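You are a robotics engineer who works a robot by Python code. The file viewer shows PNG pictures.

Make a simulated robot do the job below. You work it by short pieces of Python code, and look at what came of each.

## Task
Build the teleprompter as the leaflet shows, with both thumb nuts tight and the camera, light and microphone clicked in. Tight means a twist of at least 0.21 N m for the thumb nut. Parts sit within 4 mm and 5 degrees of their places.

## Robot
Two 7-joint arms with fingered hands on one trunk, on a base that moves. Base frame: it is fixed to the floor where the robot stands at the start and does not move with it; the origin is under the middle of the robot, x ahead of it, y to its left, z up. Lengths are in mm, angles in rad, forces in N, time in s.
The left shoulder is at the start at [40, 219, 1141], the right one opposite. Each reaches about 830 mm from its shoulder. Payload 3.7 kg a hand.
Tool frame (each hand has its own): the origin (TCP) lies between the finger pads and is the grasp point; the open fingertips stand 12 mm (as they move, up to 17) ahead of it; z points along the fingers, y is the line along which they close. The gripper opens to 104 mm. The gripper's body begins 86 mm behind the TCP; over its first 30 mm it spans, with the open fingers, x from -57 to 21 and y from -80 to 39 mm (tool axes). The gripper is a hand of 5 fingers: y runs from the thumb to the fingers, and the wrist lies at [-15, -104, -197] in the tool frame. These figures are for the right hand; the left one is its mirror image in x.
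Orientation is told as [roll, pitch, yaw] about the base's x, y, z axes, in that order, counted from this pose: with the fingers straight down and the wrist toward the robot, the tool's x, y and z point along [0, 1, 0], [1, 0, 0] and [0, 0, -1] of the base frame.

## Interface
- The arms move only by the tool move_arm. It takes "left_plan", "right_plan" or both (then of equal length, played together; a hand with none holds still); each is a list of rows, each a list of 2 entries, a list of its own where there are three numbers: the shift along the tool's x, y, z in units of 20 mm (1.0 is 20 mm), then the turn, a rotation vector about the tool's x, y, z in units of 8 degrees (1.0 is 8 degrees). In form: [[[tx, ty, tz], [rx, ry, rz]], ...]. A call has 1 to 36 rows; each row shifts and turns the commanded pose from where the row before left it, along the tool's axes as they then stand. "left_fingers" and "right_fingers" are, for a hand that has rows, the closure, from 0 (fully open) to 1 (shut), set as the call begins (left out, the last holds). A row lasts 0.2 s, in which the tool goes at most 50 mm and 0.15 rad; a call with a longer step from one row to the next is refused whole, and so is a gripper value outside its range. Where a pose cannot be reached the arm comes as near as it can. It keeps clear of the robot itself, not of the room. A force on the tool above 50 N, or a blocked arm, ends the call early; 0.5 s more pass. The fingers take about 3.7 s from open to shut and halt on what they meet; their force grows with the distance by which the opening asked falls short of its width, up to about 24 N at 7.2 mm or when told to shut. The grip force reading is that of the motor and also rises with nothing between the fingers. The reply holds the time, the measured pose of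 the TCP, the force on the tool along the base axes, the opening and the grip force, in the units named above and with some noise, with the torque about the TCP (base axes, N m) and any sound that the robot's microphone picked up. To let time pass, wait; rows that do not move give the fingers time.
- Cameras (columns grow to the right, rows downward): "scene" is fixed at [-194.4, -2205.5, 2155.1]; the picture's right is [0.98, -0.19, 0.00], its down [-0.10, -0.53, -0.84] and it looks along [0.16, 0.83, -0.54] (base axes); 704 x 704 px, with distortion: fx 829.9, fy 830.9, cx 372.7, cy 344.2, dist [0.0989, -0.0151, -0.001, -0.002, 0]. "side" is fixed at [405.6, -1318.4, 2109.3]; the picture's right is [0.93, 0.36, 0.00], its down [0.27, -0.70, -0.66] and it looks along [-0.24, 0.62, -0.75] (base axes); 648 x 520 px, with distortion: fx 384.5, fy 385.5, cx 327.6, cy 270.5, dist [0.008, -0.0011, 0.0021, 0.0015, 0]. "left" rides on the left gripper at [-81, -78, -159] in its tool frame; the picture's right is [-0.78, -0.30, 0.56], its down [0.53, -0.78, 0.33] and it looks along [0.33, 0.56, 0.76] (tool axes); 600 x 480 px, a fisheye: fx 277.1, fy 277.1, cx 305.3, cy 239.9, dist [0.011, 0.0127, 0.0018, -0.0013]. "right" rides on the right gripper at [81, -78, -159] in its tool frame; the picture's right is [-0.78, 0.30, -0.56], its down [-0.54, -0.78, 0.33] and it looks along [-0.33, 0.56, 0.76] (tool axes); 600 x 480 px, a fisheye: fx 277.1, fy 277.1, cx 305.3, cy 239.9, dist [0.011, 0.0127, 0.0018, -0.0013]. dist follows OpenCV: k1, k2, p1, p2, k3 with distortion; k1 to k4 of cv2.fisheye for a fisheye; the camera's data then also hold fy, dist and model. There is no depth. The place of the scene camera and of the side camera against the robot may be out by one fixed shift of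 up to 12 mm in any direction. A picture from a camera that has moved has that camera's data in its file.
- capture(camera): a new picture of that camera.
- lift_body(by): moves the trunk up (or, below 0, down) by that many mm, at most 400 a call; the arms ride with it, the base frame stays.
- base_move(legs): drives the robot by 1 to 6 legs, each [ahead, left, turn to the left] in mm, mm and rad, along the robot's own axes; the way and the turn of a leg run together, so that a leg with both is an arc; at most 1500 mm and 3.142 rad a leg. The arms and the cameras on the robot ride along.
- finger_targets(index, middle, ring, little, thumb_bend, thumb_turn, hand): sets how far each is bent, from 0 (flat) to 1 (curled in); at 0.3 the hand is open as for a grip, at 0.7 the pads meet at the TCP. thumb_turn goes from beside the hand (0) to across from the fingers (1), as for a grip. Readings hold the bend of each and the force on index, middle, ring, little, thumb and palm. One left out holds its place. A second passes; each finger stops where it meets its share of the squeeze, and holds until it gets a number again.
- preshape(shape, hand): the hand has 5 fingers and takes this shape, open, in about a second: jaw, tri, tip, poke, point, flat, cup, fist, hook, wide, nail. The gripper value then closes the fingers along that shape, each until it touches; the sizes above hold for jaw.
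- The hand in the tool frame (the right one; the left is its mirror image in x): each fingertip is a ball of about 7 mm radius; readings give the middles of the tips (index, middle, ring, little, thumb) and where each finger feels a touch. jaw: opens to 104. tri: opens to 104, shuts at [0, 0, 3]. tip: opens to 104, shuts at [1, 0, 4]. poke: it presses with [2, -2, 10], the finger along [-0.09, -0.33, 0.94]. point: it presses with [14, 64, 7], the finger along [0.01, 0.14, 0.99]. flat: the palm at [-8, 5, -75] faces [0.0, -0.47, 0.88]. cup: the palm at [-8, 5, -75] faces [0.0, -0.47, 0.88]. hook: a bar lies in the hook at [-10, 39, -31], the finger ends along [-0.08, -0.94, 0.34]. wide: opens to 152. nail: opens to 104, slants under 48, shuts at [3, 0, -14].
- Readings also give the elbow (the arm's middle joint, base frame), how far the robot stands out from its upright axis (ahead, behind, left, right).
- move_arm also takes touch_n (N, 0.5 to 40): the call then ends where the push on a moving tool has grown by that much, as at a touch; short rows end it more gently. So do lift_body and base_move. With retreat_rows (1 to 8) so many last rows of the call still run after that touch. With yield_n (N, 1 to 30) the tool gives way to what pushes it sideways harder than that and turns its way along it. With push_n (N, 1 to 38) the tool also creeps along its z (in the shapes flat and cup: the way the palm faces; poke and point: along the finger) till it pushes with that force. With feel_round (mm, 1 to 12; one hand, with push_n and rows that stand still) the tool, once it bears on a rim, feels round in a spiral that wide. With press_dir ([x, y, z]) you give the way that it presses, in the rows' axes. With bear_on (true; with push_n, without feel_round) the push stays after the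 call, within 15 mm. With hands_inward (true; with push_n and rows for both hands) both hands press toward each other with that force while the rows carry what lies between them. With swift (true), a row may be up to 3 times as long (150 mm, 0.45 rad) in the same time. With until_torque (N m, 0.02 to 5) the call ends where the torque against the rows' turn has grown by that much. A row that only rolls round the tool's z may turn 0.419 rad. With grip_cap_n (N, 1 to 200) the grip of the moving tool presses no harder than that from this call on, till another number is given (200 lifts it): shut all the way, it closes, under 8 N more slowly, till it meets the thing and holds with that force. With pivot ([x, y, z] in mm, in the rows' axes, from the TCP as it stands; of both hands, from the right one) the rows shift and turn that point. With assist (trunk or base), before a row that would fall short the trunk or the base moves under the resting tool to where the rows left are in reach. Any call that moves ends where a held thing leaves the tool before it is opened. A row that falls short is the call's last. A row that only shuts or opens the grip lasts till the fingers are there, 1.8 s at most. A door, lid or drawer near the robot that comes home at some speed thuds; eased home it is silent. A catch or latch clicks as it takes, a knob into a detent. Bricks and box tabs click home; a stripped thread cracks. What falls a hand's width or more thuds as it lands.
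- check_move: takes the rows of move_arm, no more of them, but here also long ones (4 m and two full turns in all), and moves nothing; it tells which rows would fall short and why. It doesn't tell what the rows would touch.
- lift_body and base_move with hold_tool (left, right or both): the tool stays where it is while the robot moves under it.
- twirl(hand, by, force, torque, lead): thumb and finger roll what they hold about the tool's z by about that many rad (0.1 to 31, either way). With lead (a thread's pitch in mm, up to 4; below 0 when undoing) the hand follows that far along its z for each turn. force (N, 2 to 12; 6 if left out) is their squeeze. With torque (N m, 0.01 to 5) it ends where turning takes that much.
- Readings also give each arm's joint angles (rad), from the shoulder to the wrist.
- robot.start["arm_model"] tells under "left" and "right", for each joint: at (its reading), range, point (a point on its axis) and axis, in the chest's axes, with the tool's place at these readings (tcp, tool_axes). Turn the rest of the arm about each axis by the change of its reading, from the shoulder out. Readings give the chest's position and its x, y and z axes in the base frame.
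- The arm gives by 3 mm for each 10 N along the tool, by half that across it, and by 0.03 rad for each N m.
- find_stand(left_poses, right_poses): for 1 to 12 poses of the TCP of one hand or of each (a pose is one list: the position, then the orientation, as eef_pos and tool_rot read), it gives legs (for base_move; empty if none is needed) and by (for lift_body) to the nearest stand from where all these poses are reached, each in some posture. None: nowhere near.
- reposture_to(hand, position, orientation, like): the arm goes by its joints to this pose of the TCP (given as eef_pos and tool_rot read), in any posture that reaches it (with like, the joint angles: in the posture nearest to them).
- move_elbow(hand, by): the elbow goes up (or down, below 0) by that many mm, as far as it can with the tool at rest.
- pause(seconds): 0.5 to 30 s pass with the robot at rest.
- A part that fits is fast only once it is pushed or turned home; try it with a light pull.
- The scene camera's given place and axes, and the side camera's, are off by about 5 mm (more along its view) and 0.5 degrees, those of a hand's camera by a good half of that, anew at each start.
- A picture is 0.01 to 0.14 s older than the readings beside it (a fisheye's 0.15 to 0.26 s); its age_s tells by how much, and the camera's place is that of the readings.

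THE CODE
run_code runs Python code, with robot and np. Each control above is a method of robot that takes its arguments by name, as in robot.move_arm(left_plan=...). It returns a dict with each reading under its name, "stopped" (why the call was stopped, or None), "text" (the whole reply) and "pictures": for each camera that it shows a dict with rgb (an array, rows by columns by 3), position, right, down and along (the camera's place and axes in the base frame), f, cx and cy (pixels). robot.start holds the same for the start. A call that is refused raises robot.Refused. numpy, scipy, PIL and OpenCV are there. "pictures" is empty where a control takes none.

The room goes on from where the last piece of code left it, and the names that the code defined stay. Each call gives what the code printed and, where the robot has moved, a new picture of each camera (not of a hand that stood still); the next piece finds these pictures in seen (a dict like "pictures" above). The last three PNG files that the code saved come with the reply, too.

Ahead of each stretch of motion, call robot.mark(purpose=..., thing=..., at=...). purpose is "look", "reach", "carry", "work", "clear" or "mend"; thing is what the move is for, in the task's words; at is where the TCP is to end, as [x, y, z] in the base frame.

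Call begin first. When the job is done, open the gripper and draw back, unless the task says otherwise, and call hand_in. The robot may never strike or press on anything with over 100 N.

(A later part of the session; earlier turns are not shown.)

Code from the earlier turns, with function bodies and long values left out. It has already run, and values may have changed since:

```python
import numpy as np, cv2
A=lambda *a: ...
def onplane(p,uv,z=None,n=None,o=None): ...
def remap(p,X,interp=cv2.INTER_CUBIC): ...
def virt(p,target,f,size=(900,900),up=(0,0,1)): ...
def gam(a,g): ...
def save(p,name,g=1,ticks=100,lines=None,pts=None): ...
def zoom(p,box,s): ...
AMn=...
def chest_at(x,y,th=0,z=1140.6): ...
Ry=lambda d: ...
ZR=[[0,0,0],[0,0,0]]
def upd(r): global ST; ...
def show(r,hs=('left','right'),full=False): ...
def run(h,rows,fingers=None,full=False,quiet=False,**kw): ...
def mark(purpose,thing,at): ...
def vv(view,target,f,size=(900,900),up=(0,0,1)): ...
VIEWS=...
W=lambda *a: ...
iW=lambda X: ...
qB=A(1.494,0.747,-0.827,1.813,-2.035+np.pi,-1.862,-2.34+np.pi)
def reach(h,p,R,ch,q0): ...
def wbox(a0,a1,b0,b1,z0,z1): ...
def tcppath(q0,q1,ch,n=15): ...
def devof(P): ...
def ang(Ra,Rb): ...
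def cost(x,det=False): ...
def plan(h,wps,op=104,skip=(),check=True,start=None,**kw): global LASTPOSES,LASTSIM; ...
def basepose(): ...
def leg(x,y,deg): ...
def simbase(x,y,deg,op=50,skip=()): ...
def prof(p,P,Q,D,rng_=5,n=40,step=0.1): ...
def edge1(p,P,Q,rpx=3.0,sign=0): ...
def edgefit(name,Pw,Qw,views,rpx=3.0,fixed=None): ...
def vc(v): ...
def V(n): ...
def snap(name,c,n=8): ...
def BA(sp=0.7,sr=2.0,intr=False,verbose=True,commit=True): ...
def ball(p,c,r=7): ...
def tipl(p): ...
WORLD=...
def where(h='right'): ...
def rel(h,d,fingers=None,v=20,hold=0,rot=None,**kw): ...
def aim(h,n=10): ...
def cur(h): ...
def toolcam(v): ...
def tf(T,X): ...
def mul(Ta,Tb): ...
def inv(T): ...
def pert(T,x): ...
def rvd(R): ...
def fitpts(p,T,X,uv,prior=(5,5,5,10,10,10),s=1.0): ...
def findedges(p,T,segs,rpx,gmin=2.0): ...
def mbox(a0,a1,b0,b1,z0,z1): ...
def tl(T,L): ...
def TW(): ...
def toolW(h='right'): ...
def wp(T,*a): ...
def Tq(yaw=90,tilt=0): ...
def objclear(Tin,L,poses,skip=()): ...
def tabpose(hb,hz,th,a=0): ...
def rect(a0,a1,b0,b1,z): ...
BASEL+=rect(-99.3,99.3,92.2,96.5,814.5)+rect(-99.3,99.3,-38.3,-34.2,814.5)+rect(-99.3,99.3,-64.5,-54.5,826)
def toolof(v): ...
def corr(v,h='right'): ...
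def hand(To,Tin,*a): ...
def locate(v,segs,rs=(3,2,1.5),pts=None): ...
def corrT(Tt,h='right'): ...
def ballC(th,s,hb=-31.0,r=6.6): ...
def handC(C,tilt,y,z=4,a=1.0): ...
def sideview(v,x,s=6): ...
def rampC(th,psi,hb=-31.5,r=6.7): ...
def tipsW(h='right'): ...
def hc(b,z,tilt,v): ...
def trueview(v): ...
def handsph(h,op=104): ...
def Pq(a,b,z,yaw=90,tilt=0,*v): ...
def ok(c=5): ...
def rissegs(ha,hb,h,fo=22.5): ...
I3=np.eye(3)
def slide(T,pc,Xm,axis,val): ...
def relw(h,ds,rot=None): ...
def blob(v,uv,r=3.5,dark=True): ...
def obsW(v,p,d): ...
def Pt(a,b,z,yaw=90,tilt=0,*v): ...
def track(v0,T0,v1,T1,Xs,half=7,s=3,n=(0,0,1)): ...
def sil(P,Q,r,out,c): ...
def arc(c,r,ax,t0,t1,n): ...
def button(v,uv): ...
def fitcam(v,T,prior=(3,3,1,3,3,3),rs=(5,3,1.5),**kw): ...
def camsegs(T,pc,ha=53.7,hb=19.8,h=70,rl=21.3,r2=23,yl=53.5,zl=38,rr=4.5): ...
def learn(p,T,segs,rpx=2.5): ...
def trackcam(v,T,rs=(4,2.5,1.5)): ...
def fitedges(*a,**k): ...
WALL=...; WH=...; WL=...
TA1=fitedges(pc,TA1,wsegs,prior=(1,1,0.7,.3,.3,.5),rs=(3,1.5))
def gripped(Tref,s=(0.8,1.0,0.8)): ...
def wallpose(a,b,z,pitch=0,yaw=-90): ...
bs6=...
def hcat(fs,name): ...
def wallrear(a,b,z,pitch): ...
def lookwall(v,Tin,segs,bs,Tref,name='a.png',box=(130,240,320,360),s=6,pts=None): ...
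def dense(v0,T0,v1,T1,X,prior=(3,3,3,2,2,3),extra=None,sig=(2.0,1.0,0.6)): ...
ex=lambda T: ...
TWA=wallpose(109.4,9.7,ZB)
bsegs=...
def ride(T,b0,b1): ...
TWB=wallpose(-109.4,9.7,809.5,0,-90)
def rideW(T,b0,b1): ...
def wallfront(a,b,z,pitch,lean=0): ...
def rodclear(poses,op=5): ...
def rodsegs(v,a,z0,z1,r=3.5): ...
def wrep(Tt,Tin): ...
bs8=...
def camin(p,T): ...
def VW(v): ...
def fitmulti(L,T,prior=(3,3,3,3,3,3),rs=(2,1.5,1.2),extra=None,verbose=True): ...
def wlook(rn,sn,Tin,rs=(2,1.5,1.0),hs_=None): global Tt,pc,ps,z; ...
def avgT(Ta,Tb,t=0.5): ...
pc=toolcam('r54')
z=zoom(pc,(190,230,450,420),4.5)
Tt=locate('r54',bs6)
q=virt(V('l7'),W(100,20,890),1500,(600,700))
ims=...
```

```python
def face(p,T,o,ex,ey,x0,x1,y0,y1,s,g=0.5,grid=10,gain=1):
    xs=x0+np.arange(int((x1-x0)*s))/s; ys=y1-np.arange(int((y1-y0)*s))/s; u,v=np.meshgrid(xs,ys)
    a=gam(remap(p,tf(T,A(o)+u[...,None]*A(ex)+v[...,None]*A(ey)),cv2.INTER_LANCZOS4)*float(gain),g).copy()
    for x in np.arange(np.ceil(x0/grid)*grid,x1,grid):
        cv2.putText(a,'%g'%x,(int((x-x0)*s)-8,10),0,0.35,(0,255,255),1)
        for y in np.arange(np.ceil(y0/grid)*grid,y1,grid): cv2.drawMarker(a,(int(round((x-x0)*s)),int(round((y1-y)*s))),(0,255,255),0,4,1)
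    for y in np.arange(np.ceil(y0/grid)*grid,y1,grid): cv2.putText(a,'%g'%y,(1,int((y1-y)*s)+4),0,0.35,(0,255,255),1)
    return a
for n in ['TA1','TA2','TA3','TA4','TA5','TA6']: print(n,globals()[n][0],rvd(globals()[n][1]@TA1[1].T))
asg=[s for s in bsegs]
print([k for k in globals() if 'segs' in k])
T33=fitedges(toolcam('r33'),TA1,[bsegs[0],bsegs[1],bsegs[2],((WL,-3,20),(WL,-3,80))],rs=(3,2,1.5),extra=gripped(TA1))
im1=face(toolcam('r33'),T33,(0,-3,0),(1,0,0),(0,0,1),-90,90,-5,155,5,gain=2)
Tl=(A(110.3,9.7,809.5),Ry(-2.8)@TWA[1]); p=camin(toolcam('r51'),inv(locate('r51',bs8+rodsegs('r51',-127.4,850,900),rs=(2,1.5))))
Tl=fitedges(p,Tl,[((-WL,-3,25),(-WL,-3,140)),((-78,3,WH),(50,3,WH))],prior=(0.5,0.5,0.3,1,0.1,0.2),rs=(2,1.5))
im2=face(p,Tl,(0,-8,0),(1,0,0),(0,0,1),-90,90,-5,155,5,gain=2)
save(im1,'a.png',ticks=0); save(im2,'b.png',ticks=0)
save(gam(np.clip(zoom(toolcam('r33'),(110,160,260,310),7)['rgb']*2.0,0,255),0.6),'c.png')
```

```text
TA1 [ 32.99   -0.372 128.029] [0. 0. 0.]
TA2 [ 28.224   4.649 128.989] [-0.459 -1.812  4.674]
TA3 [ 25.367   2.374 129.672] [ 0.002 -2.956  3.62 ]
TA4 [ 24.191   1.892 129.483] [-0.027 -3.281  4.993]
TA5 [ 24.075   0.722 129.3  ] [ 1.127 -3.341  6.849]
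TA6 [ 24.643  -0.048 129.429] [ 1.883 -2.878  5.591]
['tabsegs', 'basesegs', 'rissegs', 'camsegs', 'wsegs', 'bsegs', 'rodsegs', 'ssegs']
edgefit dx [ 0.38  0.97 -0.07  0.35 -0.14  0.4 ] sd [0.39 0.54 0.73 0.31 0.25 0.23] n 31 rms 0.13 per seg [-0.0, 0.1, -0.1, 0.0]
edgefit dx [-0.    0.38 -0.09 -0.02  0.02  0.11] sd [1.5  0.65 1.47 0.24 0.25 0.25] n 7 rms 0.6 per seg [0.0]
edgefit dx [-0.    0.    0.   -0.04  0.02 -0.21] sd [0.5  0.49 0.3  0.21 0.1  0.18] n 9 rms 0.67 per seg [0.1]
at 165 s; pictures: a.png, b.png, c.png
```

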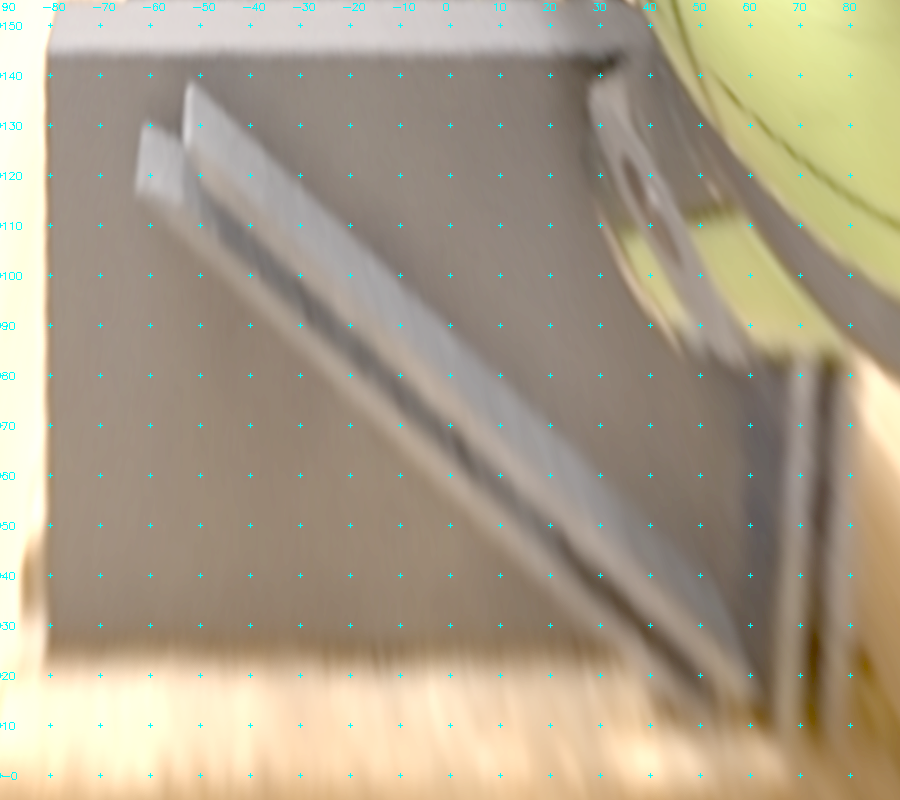

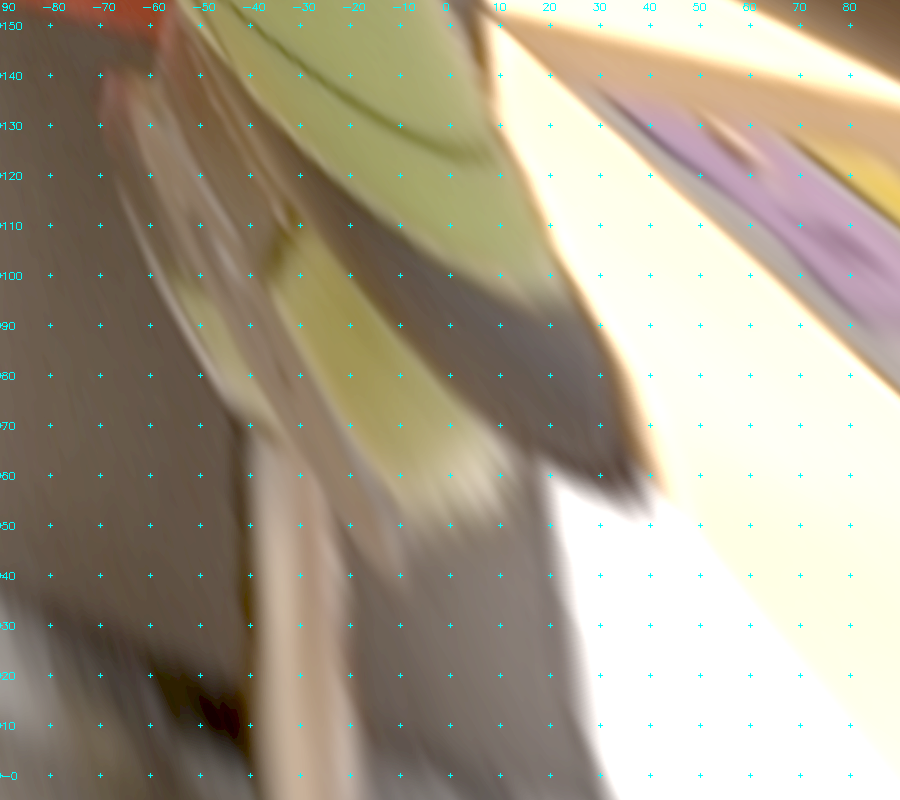

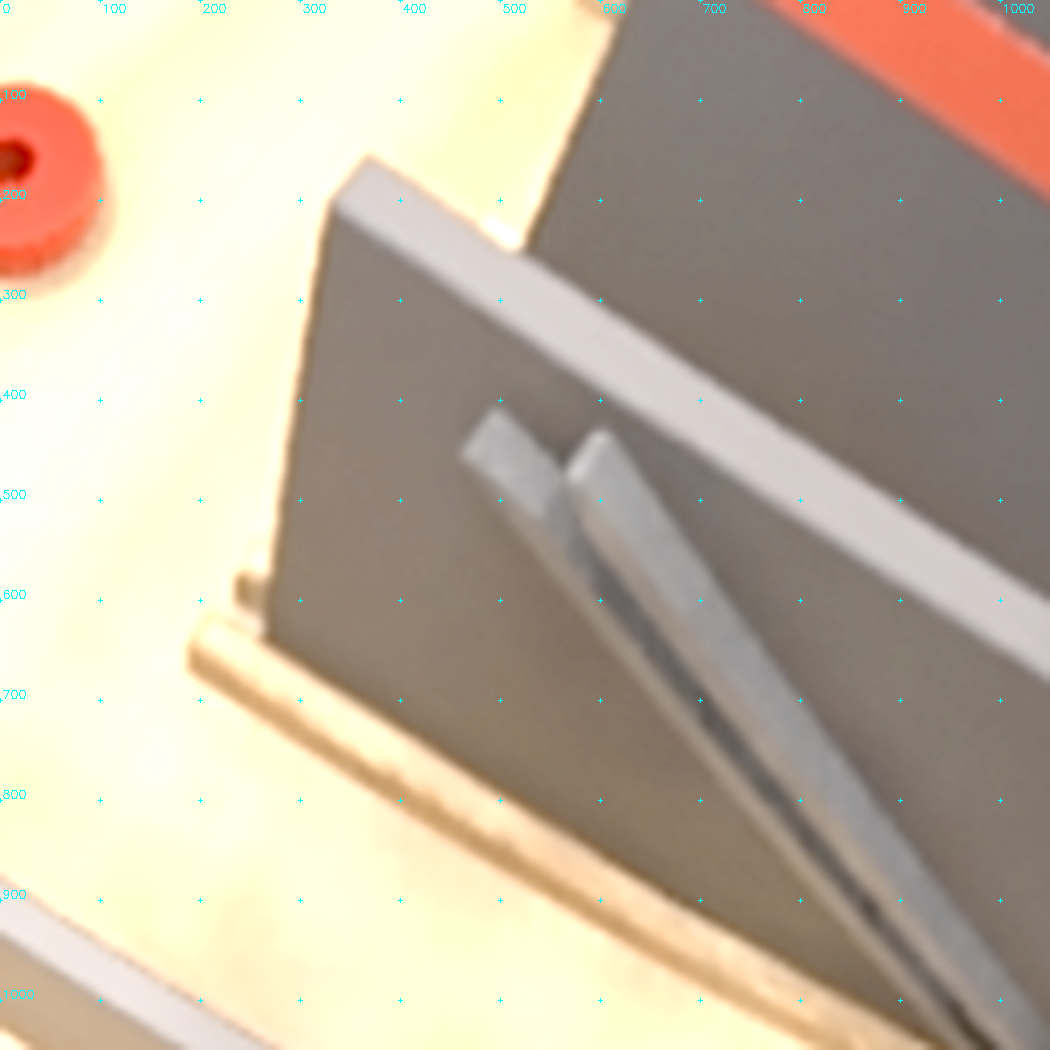

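```python
GLW=mbox(76.5,288,490.3,496,807.3,970)
for v,n,f in [('r41','a.png',700),('r44','b.png',1900),('l5','c.png',1600)]:
    q=vv(v,W(150 if v=='r41' else 182,493,900),f,(1000,800)); save(q,n,0.7,lines=tl(TW(),GLW))
```

```text
at 165 s; pictures: a.png, b.png, c.png
```

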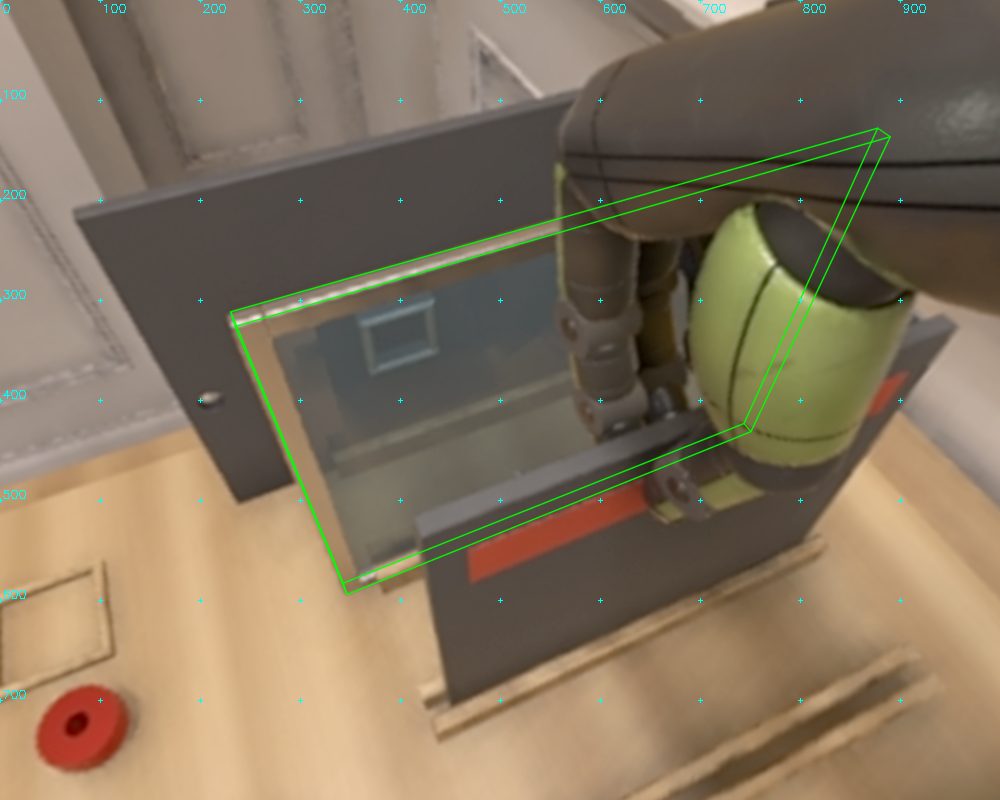

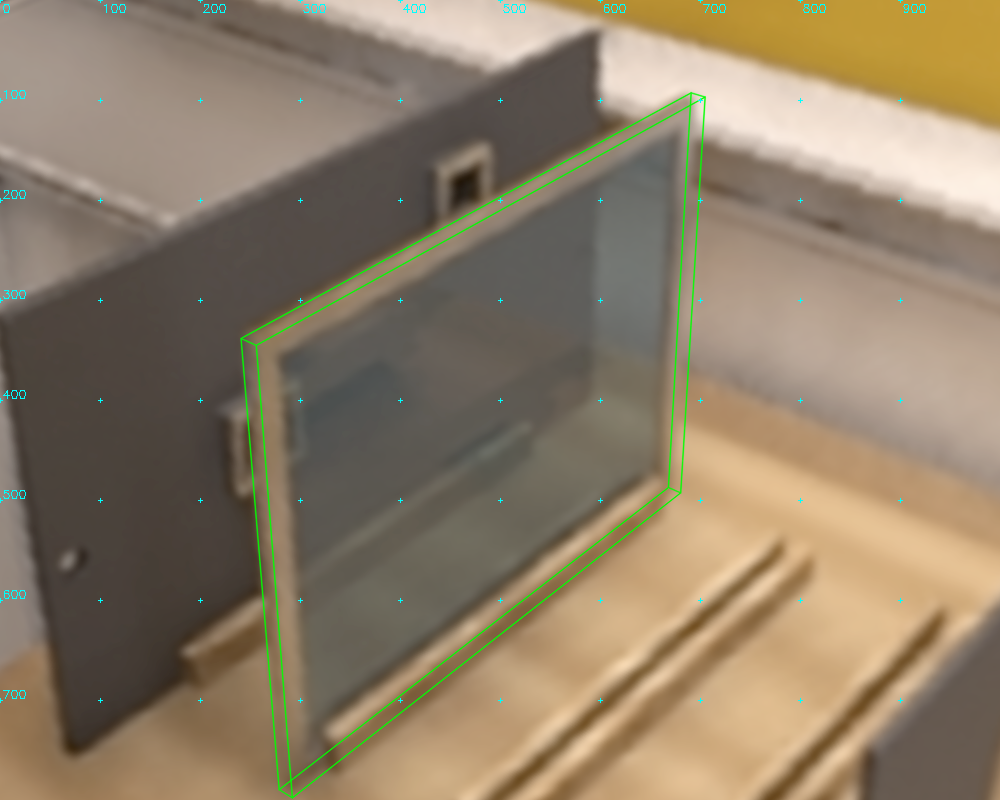

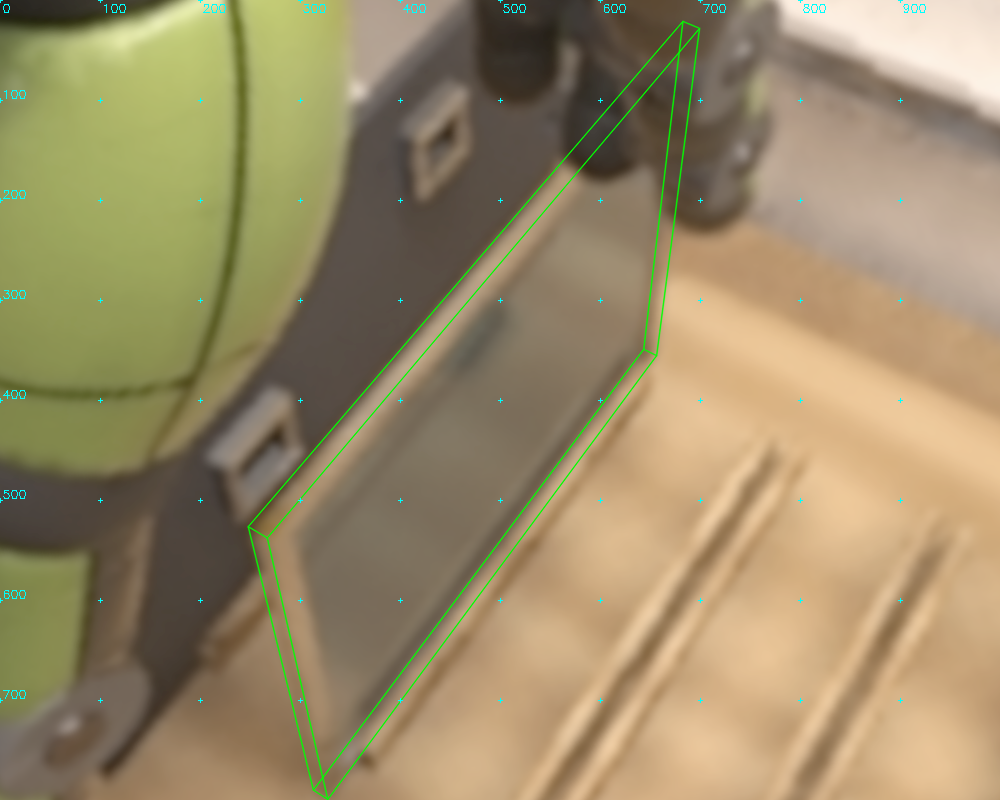

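```python
print('tri tips',VIEWS['r33']['tips'].tolist(), VIEWS['r32']['tips'].tolist())
CO=(np.zeros(3),I3)
tg={'gpick':Pq(180,493,904),'glift':Pq(170,470,1030),'gmid':Pq(60,330,1070,90,20),'ghov':Pq(0,152,1030,90,45),'gend':Pq(0,15,893,90,45),'bpick':Pq(183,302,915),'bhov':Pq(0,-59,1075),'bend':Pq(0,-59,935),'lpick':Pq(183,559,945)}
print(list(tg))
for B in [(275,40,35),(280,100,30),(270,0,25),(280,0,20),(270,60,20),(270,30,30),(275,-20,35),(270,100,15),(250,60,25)]:
    ch=chest_at(B[0],B[1],np.radians(B[2])); print(B,[round(float(reach('right',p[0],p[1],ch,qB)[0]),2) for p in tg.values()])
print(AMn['right']['rng'])
```

```text
tri tips [[10.1, 5.2, 4.1], [-10.7, 5.8, 3.3], [-26.6, 5.0, 0.1], [-42.1, 5.0, -11.9], [1.2, -9.8, 3.6]] [[5.4, 22.9, 4.7], [-10.5, 23.0, 3.0], [-26.7, 22.3, -0.1], [-42.5, 25.3, -12.5], [0.3, -23.9, 4.2]]
['gpick', 'glift', 'gmid', 'ghov', 'gend', 'bpick', 'bhov', 'bend', 'lpick']
(275, 40, 35) [0.74, 0.55, 0.29, 0.05, 0.37, 0.66, 0.2, 0.44, 0.71]
(280, 100, 30) [0.72, 0.53, 0.27, 0.03, 0.46, 0.61, 0.12, 0.41, 0.68]
(270, 0, 25) [0.5, 0.57, 0.35, 0.19, 0.34, 0.63, 0.31, 0.53, -1.0]
(280, 0, 20) [0.24, 0.47, 0.36, 0.23, 0.31, 0.62, 0.27, 0.55, -1.0]
(270, 60, 20) [0.56, 0.54, 0.34, 0.18, 0.36, 0.58, 0.12, 0.53, -1.0]
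(270, 30, 30) [0.74, 0.55, 0.32, 0.11, 0.43, 0.63, 0.24, 0.55, 0.54]
(275, -20, 35) [0.77, 0.58, 0.33, 0.12, 0.34, 0.68, 0.3, 0.46, 0.44]
(270, 100, 15) [0.52, 0.51, 0.33, 0.18, 0.35, 0.53, 0.03, 0.37, -1.0]
(250, 60, 25) [0.64, 0.52, 0.31, 0.14, 0.42, 0.57, 0.16, 0.52, -1.0]
[[-1.152  2.967]
 [-0.401  2.566]
 [-2.566  2.566]
 [ 0.035  2.513]
 [-2.862  2.862]
 [-2.007  2.007]
 [-3.002  3.002]]
at 165 s; pictures: none, as the robot has not moved
```

```python
WORLD['wallF']=wbox(100,112.5,-72,91,809.5,954.2)
Bg=(275,-10,27); b0=basepose(); 
Tg=Pq(178,485,1022); Tpre=ride(Tg,A(Bg[0],Bg[1],np.radians(Bg[2])),(b0[0],b0[1],np.degrees(b0[2]))); print(iW(Tpre[0]))
mark('reach','glass',W(180,493,904))
rows=plan('right',[Pq(112,80,978,3,0,18),Tpre],op=31,skip=('wallF',),w=0.14)
if ok(5):
    r=run('right',rows,grip_cap_n=12); snap('r55','right'); simbase(*Bg,op=31)
    print(iW(ride(cur('right'),basepose(),Bg)[0]))
    save(zoom(toolcam('r55'),(0,0,600,480),2),'a.png',0.55)
```

```text
[ 101.06   108.489 1022.   ]
right rows 11 clear (27.6, 'rod2', 30, 0) ikerr 0.0 margin 0.61 q [ 1.6   0.21 -1.19  0.65  1.71 -1.35 -0.75]
check: every row is in reach
t 167.3 stopped: None
  right pos [ 833.9 -160.  1022.8] rot [-0.005  0.     1.116] F [-0.4  0.2 -0.1] T [-0.01  0.    0.01] open 29.3 grip 0.1 ff [0.  0.1 0.  0.  0.1 0.1]
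     q [ 1.623  0.258 -1.286  0.724  1.791 -1.302 -0.719] margin 0.66 chest [ 190.1  -59.4 1134.4]
  > right joints allow a turn about the tool's z of: [2.269, -0.175]
left (162.4, 'gl', 10) [ 660.  434. 1143.] elbow [ 372.  478. 1128.]
right (44.4, 'gl', 0) [ 885.  218. 1025.] elbow [ 715. -101. 1158.]
[ 177.484  484.444 1022.177]
at 167 s; pictures: scene, right, side, a.png
```

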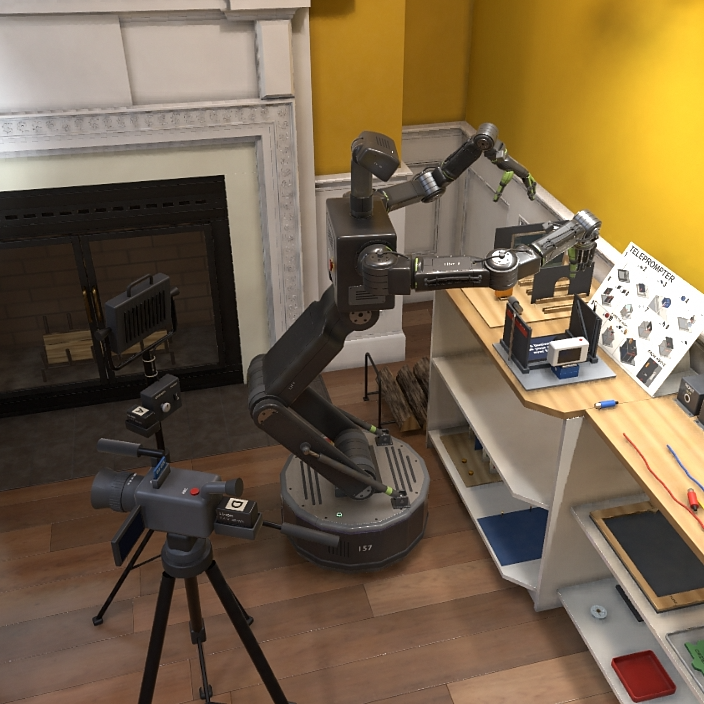

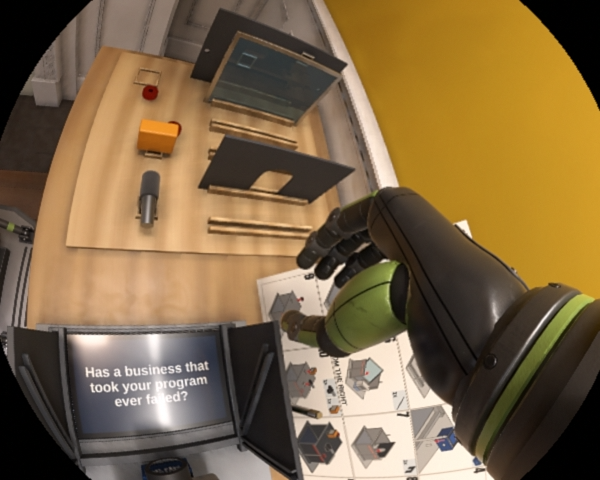

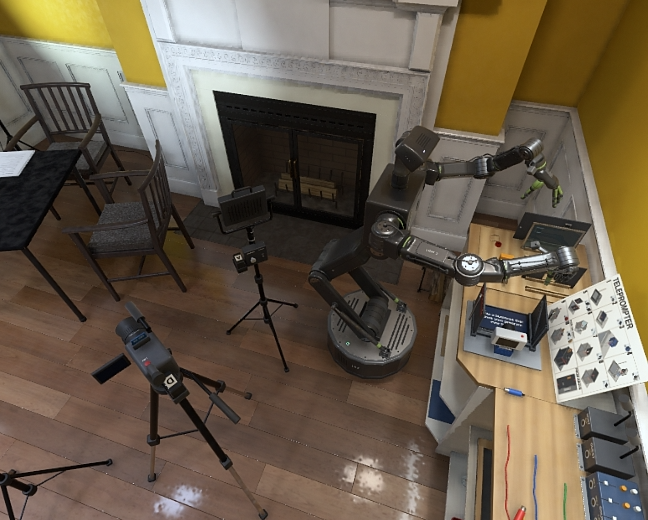

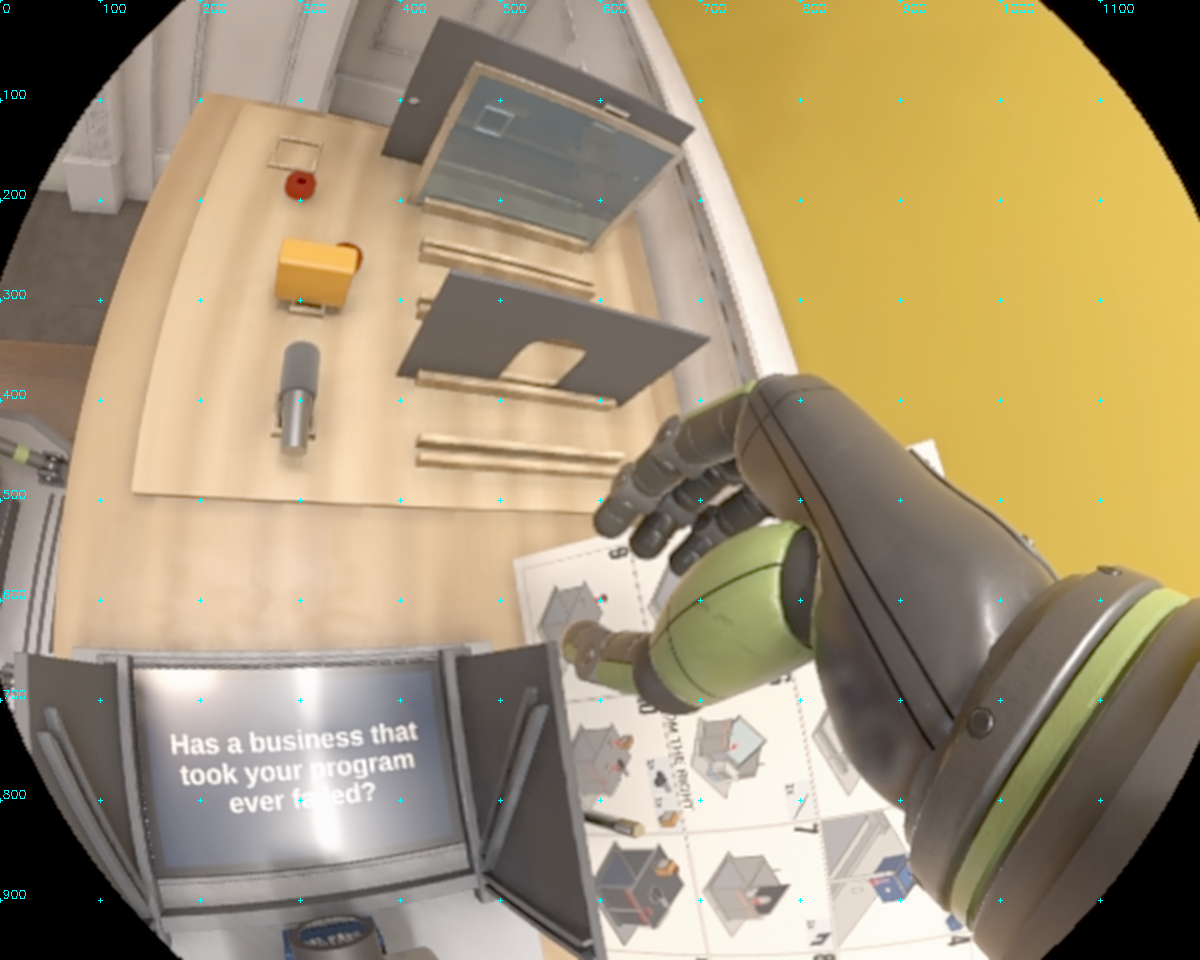

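```python
r=upd(robot.base_move(legs=[leg(*Bg)])); show(r,('right',)); print(where(),basepose())
snap('r56','right'); snap('l8','left')
z=zoom(V('r56'),(0,0,600,480),2); save(z,'a.png',0.6,lines=tl(TW(),GLW))
# both walls in r55
p55=VW('r55'); bs9=[((-137,100,809.5),(-120,100,809.5)),((120,100,809.5),(137,100,809.5)),((-90,-64.4,825),(90,-64.4,825)),((99.3,-45,824),(99.3,85,824)),((-99.3,-45,824),(-99.3,85,824))]
T0=fitedges(p55,(np.zeros(3),I3),bs9,prior=(1.5,1.5,1.5,0.01,0.01,0.2),rs=(2,1.5)); p55=camin(p55,T0)
z=zoom(p55,(0,300,330,480),4); save(z,'b.png',0.5,lines=tl(TWA,WALL)+tl(TWB,WALL)+BASEL)
```

```text
t 169.6 stopped: None
  right pos [ 881.   225.  1022.6] rot [-0.004 -0.001  1.635] F [-1.3 -0.1 -0.3] T [-0.03 -0.03  0.03] open 29.3 grip 0.1 ff [0.  0.1 0.  0.  0.  0. ]
     q [ 1.621  0.26  -1.286  0.724  1.791 -1.302 -0.716] margin 0.66 chest [ 273.9   -8.2 1135.5]
(array([ 170.6,  488.6, 1021.9]), array([-0.22,  0.04, 90.21])) [271.24   -9.587   0.481]
edgefit dx [ 1.02 -1.36 -0.15  0.    0.   -0.77] sd [0.25 0.33 0.59 0.01 0.01 0.15] n 31 rms 0.65 per seg [-0.1, 0.0, -0.0, 0.1]
at 170 s; pictures: scene, right, left, side, a.png, b.png
```

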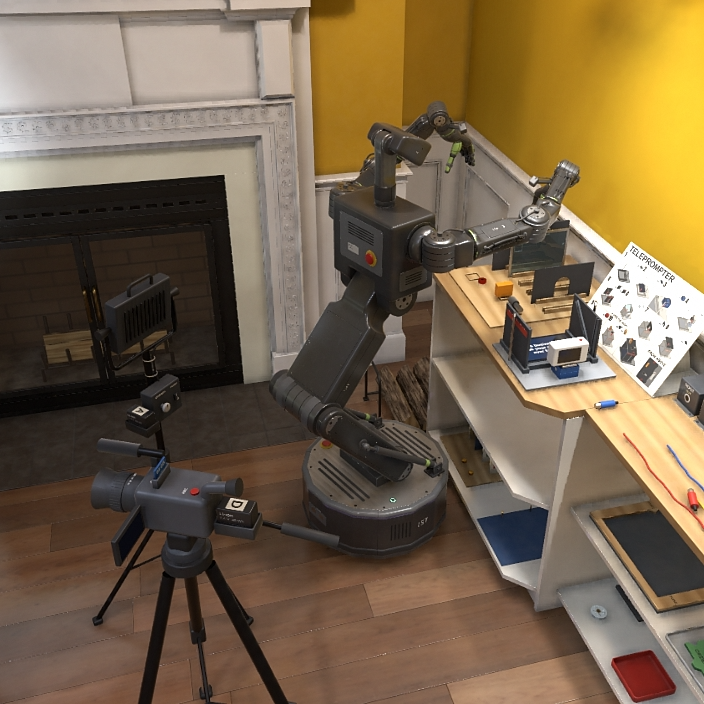

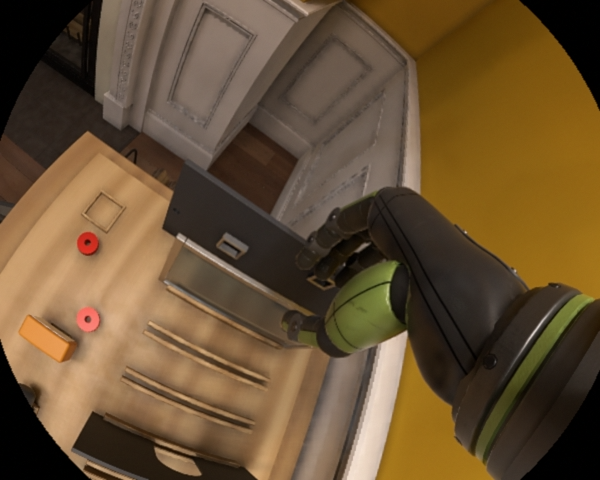

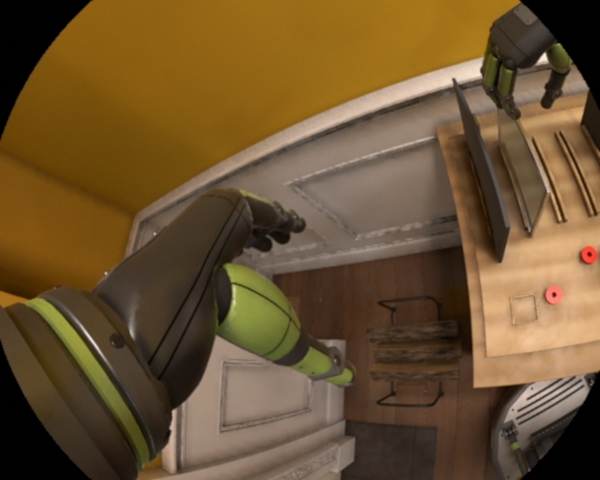

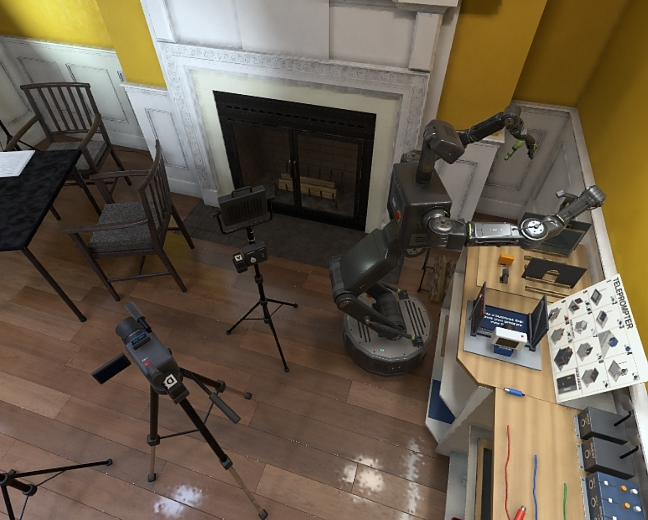

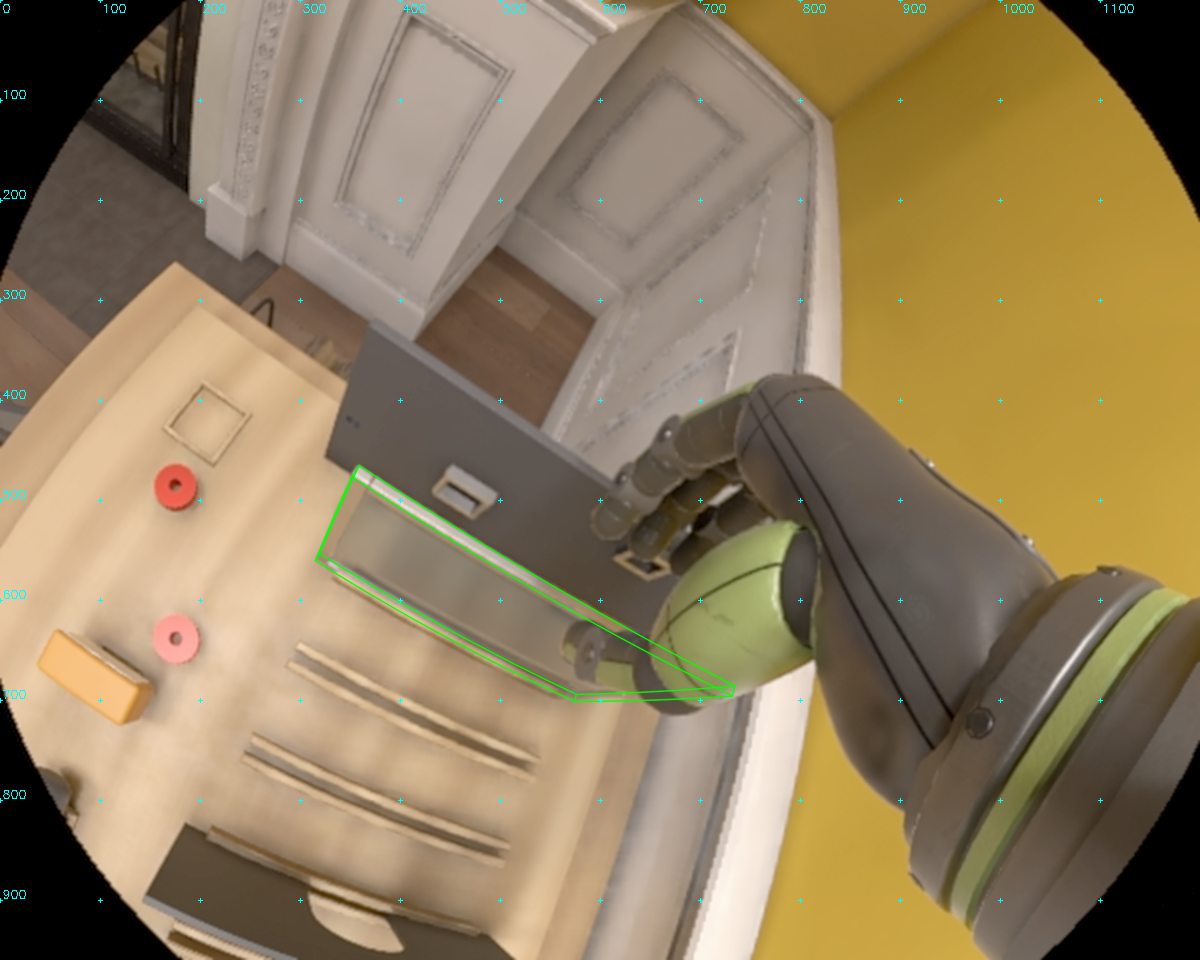

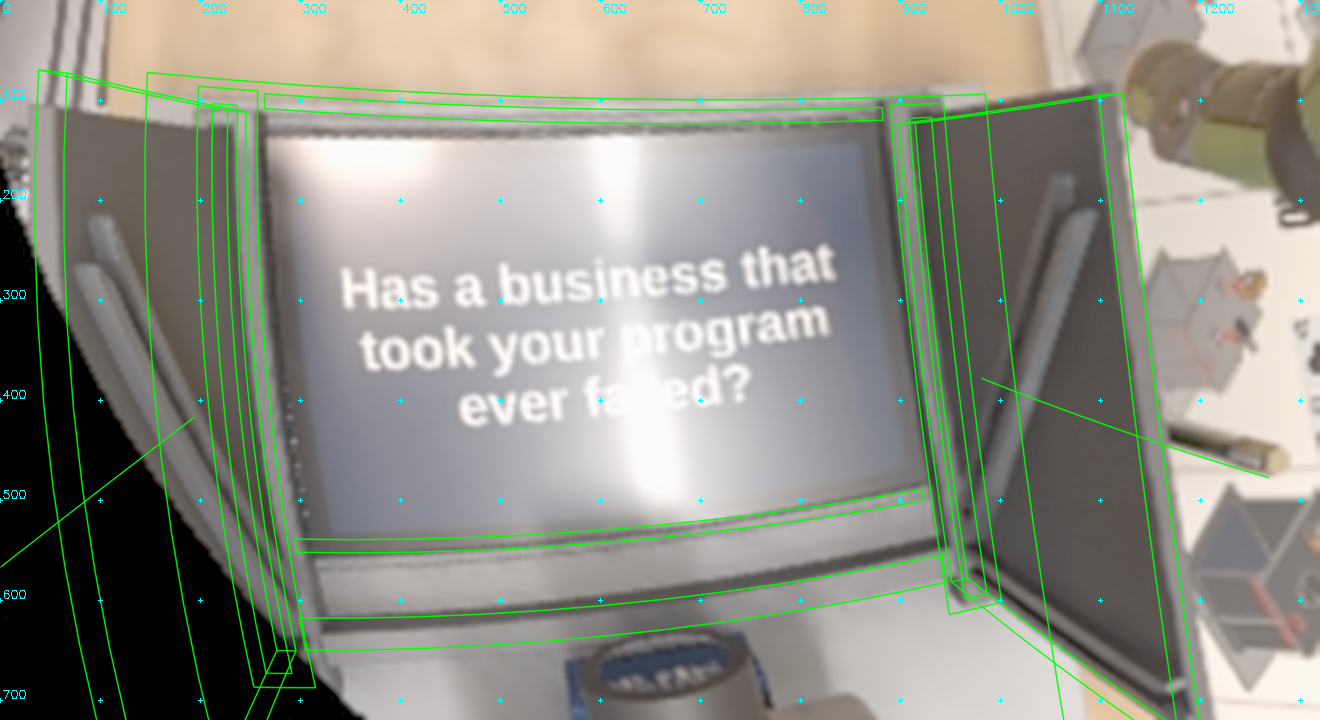

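```python
p55=VW('r55'); z=zoom(p55,(0,300,330,480),4)
T0=fitpts(z,(np.zeros(3),I3),[(-139.3,100,809.5),(139.3,100,809.5),(-106.4,90.9,954.2),(112.4,90.9,954.2),(127.4,0,972.7),(-99.3,-64.4,825),(99.3,-64.4,825)],[(148,95),(984,85),(56,108),(1113,83),(1273,459),(318,619),(936,536)],s=3,prior=(50,50,5,5,5,5))
p55=camin(p55,T0); z=zoom(p55,(0,300,330,480),4)
wF=[((-78,-3,WH),(60,-3,WH)),((-78,3,WH),(0,3,WH)),((-WL,-3,20),(-WL,-3,WH-3))]; wN=[((-78,3,WH),(-45,3,WH)),((-WL,3,20),(-WL,3,WH-3))]
TF_=fitedges(p55,TWA,wF,prior=(2,2,0.01,0.01,0.01,0.3),rs=(2,1.5)); TN_=fitedges(p55,TWB,wN,prior=(2,2,0.01,0.01,0.01,0.1),rs=(2,1.5)); print(TF_[0],TN_[0])
def guide(T,sg):
    L=[]; y0=3*sg; y1=9*sg; d=A(1,0,-1)/2**.5; n=A(1,0,1)/2**.5; c=A(-56.5,0,134.7)
    for s in(1,-1):
        P=[c+s*6.3*n,c+s*6.3*n+160*d,c+s*3.3*n+160*d,c+s*3.3*n+12*d,c+s*6.0*n]; L+=[[p+A(0,y1,0) for p in P],[P[0]+A(0,y1,0),P[0]+A(0,y0,0),P[1]+A(0,y0,0)]]
    return tl(T,L)
save(z,'b.png',0.5,lines=tl(TF_,WALL)+tl(TN_,WALL)+guide(TF_,-1)+guide(TN_,1)+BASEL)
snap('s16','scene'); q=virt(V('s16'),W(0,0,890),7000,(1000,800)); save(q,'a.png',0.6,lines=tl(mul(TW(),TWB),WALL)+tl(mul(TW(),TWA),WALL)+tl(TW(),BASEL))
q=vv('l8',W(182,500,950),900,(900,900)); save(q,'c.png',0.6,lines=tl(TW(),GLW))
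```

```text
dx [ 6.4  39.17 -4.93  2.56 -0.23  1.4 ] res [ -3.1 -19.4  -5.5 -17.8   6.9  -0.3  -0.6   1.9 -12.8   4.    8.3  17.5  10.5  14.2]
edgefit dx [-0.21  2.45  0.   -0.    0.    1.11] sd [0.34 0.21 0.01 0.01 0.01 0.27] n 27 rms 0.32 per seg [0.1, -0.1, 0.0]
edgefit dx [ 0.38  0.01  0.   -0.    0.   -0.  ] sd [0.4  2.   0.01 0.01 0.01 0.1 ] n 4 rms 1.18 per seg [-0.1]
[111.853   9.906 809.5  ] [-109.389    9.322  809.5  ]
at 170 s; pictures: b.png, a.png, c.png
```

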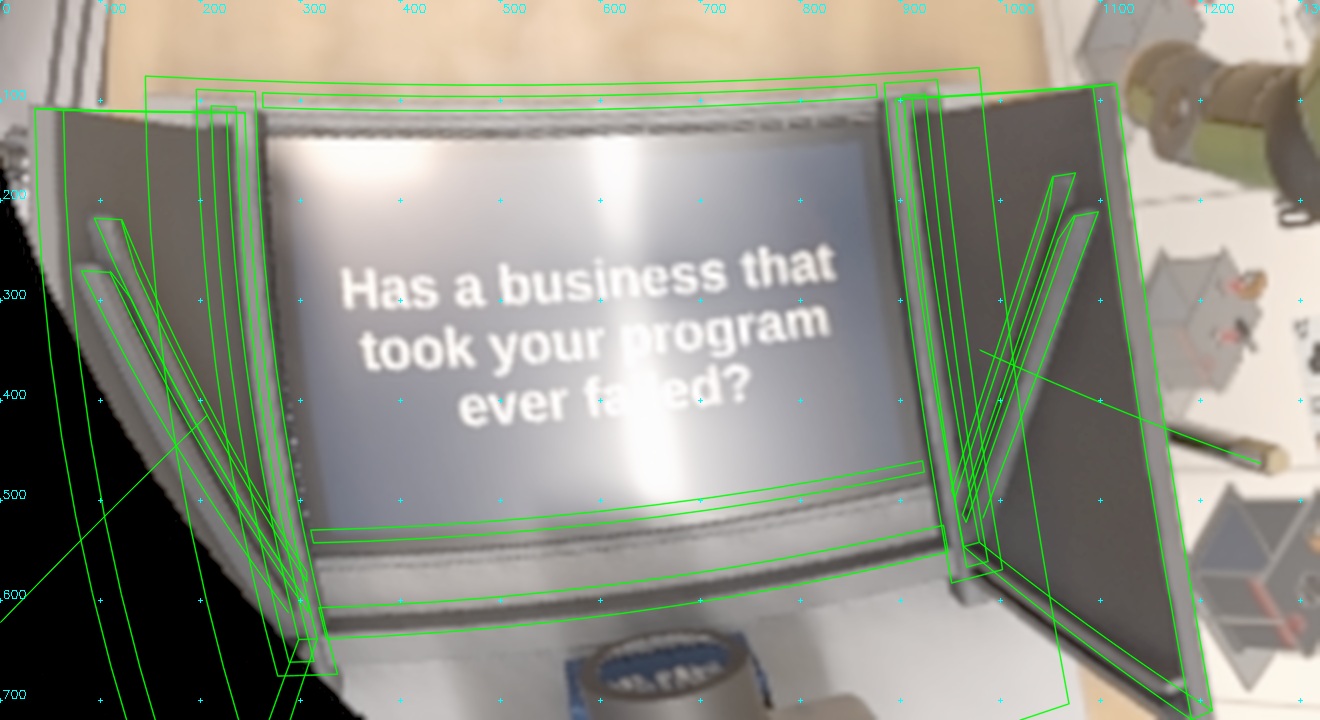

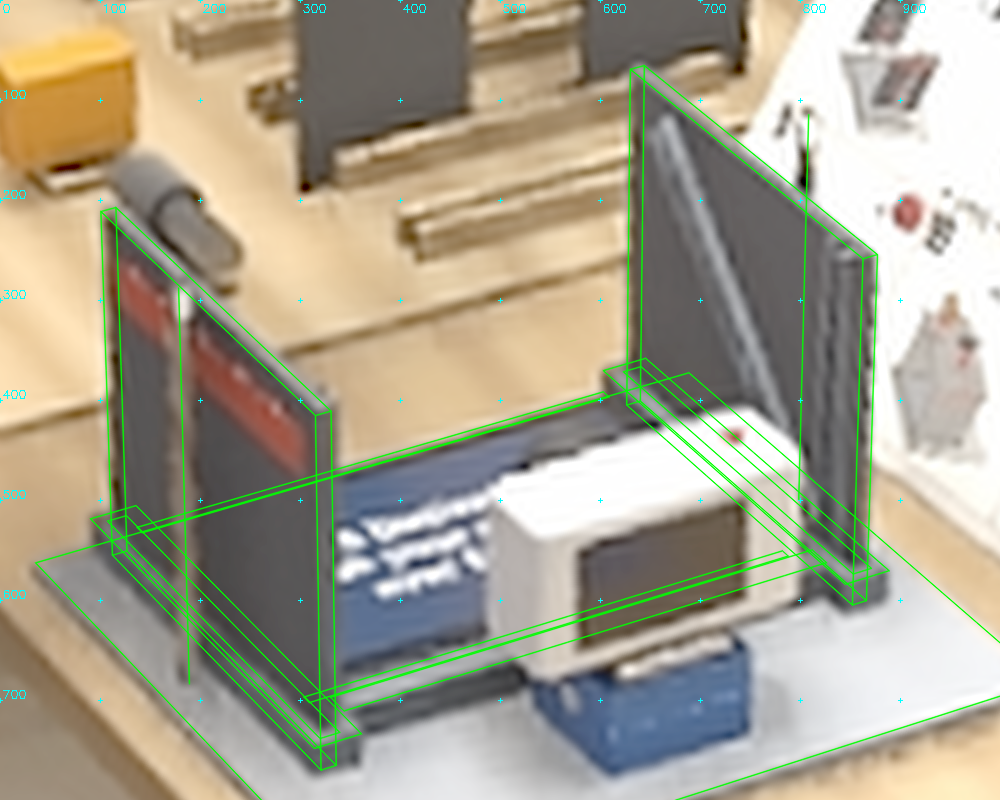

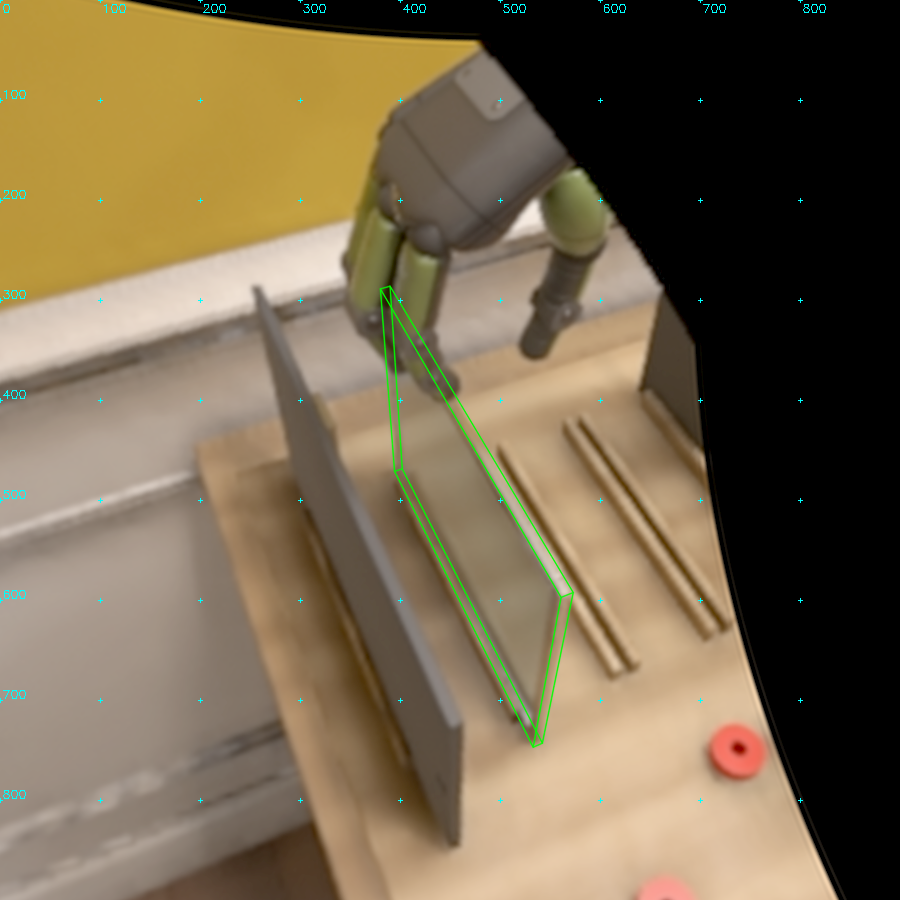

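```python
p55=VW('r55'); z=zoom(p55,(0,300,330,480),4); C0=(A(100,108,1022),I3)
X=A([(-139.3,100,809.5),(139.3,100,809.5),(-106.4,90.9,954.2),(112.4,90.9,954.2),(127.4,0,972.7),(-99.3,-54.5,809.5),(99.3,-54.5,809.5)])
T0=fitpts(z,C0,X-C0[0],[(148,95),(984,85),(56,108),(1113,83),(1273,459),(318,619),(936,536)],s=3,prior=(5,5,2,1,1,5))
p55=camin(p55,mul(T0,inv(C0))); z=zoom(p55,(0,300,330,480),4)
TF_=fitedges(p55,TWA,wF,prior=(2,2,0.01,0.01,0.01,0.3),rs=(2,1.5)); print(TF_[0])
for uv in [(56,108),(57,200),(1092,88),(1150,520)]: print(onplane(z,uv,z=954.2))
for uv in [(234,130),(257,130),(262,330),(889,130),(911,130)]: print(onplane(z,uv,z=824))
save(z,'b.png',0.5,lines=tl(TF_,WALL)+tl(TWB,WALL)+guide(TF_,-1)+guide(TWB,1)+BASEL)
save(zoom(p55,(0,310,90,400),10),'a.png',0.5); save(zoom(p55,(210,310,310,480),6),'c.png',0.5)
```

```text
dx [-0.53 -0.42  0.15 -0.25 -0.28  1.37] res [-5.8  2.6 -3.6  0.7  1.2 -3.9  0.4 -0.4  0.6  4.3  6.9 -2.4  0.3 -0.9]
edgefit dx [-0.37  0.29 -0.   -0.    0.    0.02] sd [0.23 0.11 0.01 0.01 0.01 0.13] n 37 rms 0.21 per seg [0.1, -0.2, 0.0]
[109.69   10.075 809.5  ]
[-106.647   90.201  954.2  ]
[-106.618   74.039  954.2  ]
[106.769  90.194 954.2  ]
[104.813 -10.861 954.2  ]
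[-105.184   91.322  824.   ]
[-98.011  91.536 824.   ]
[-100.414   35.193  824.   ]
[ 99.447  87.023 824.   ]
[106.98   86.435 824.   ]
at 170 s; pictures: b.png, a.png, c.png
```

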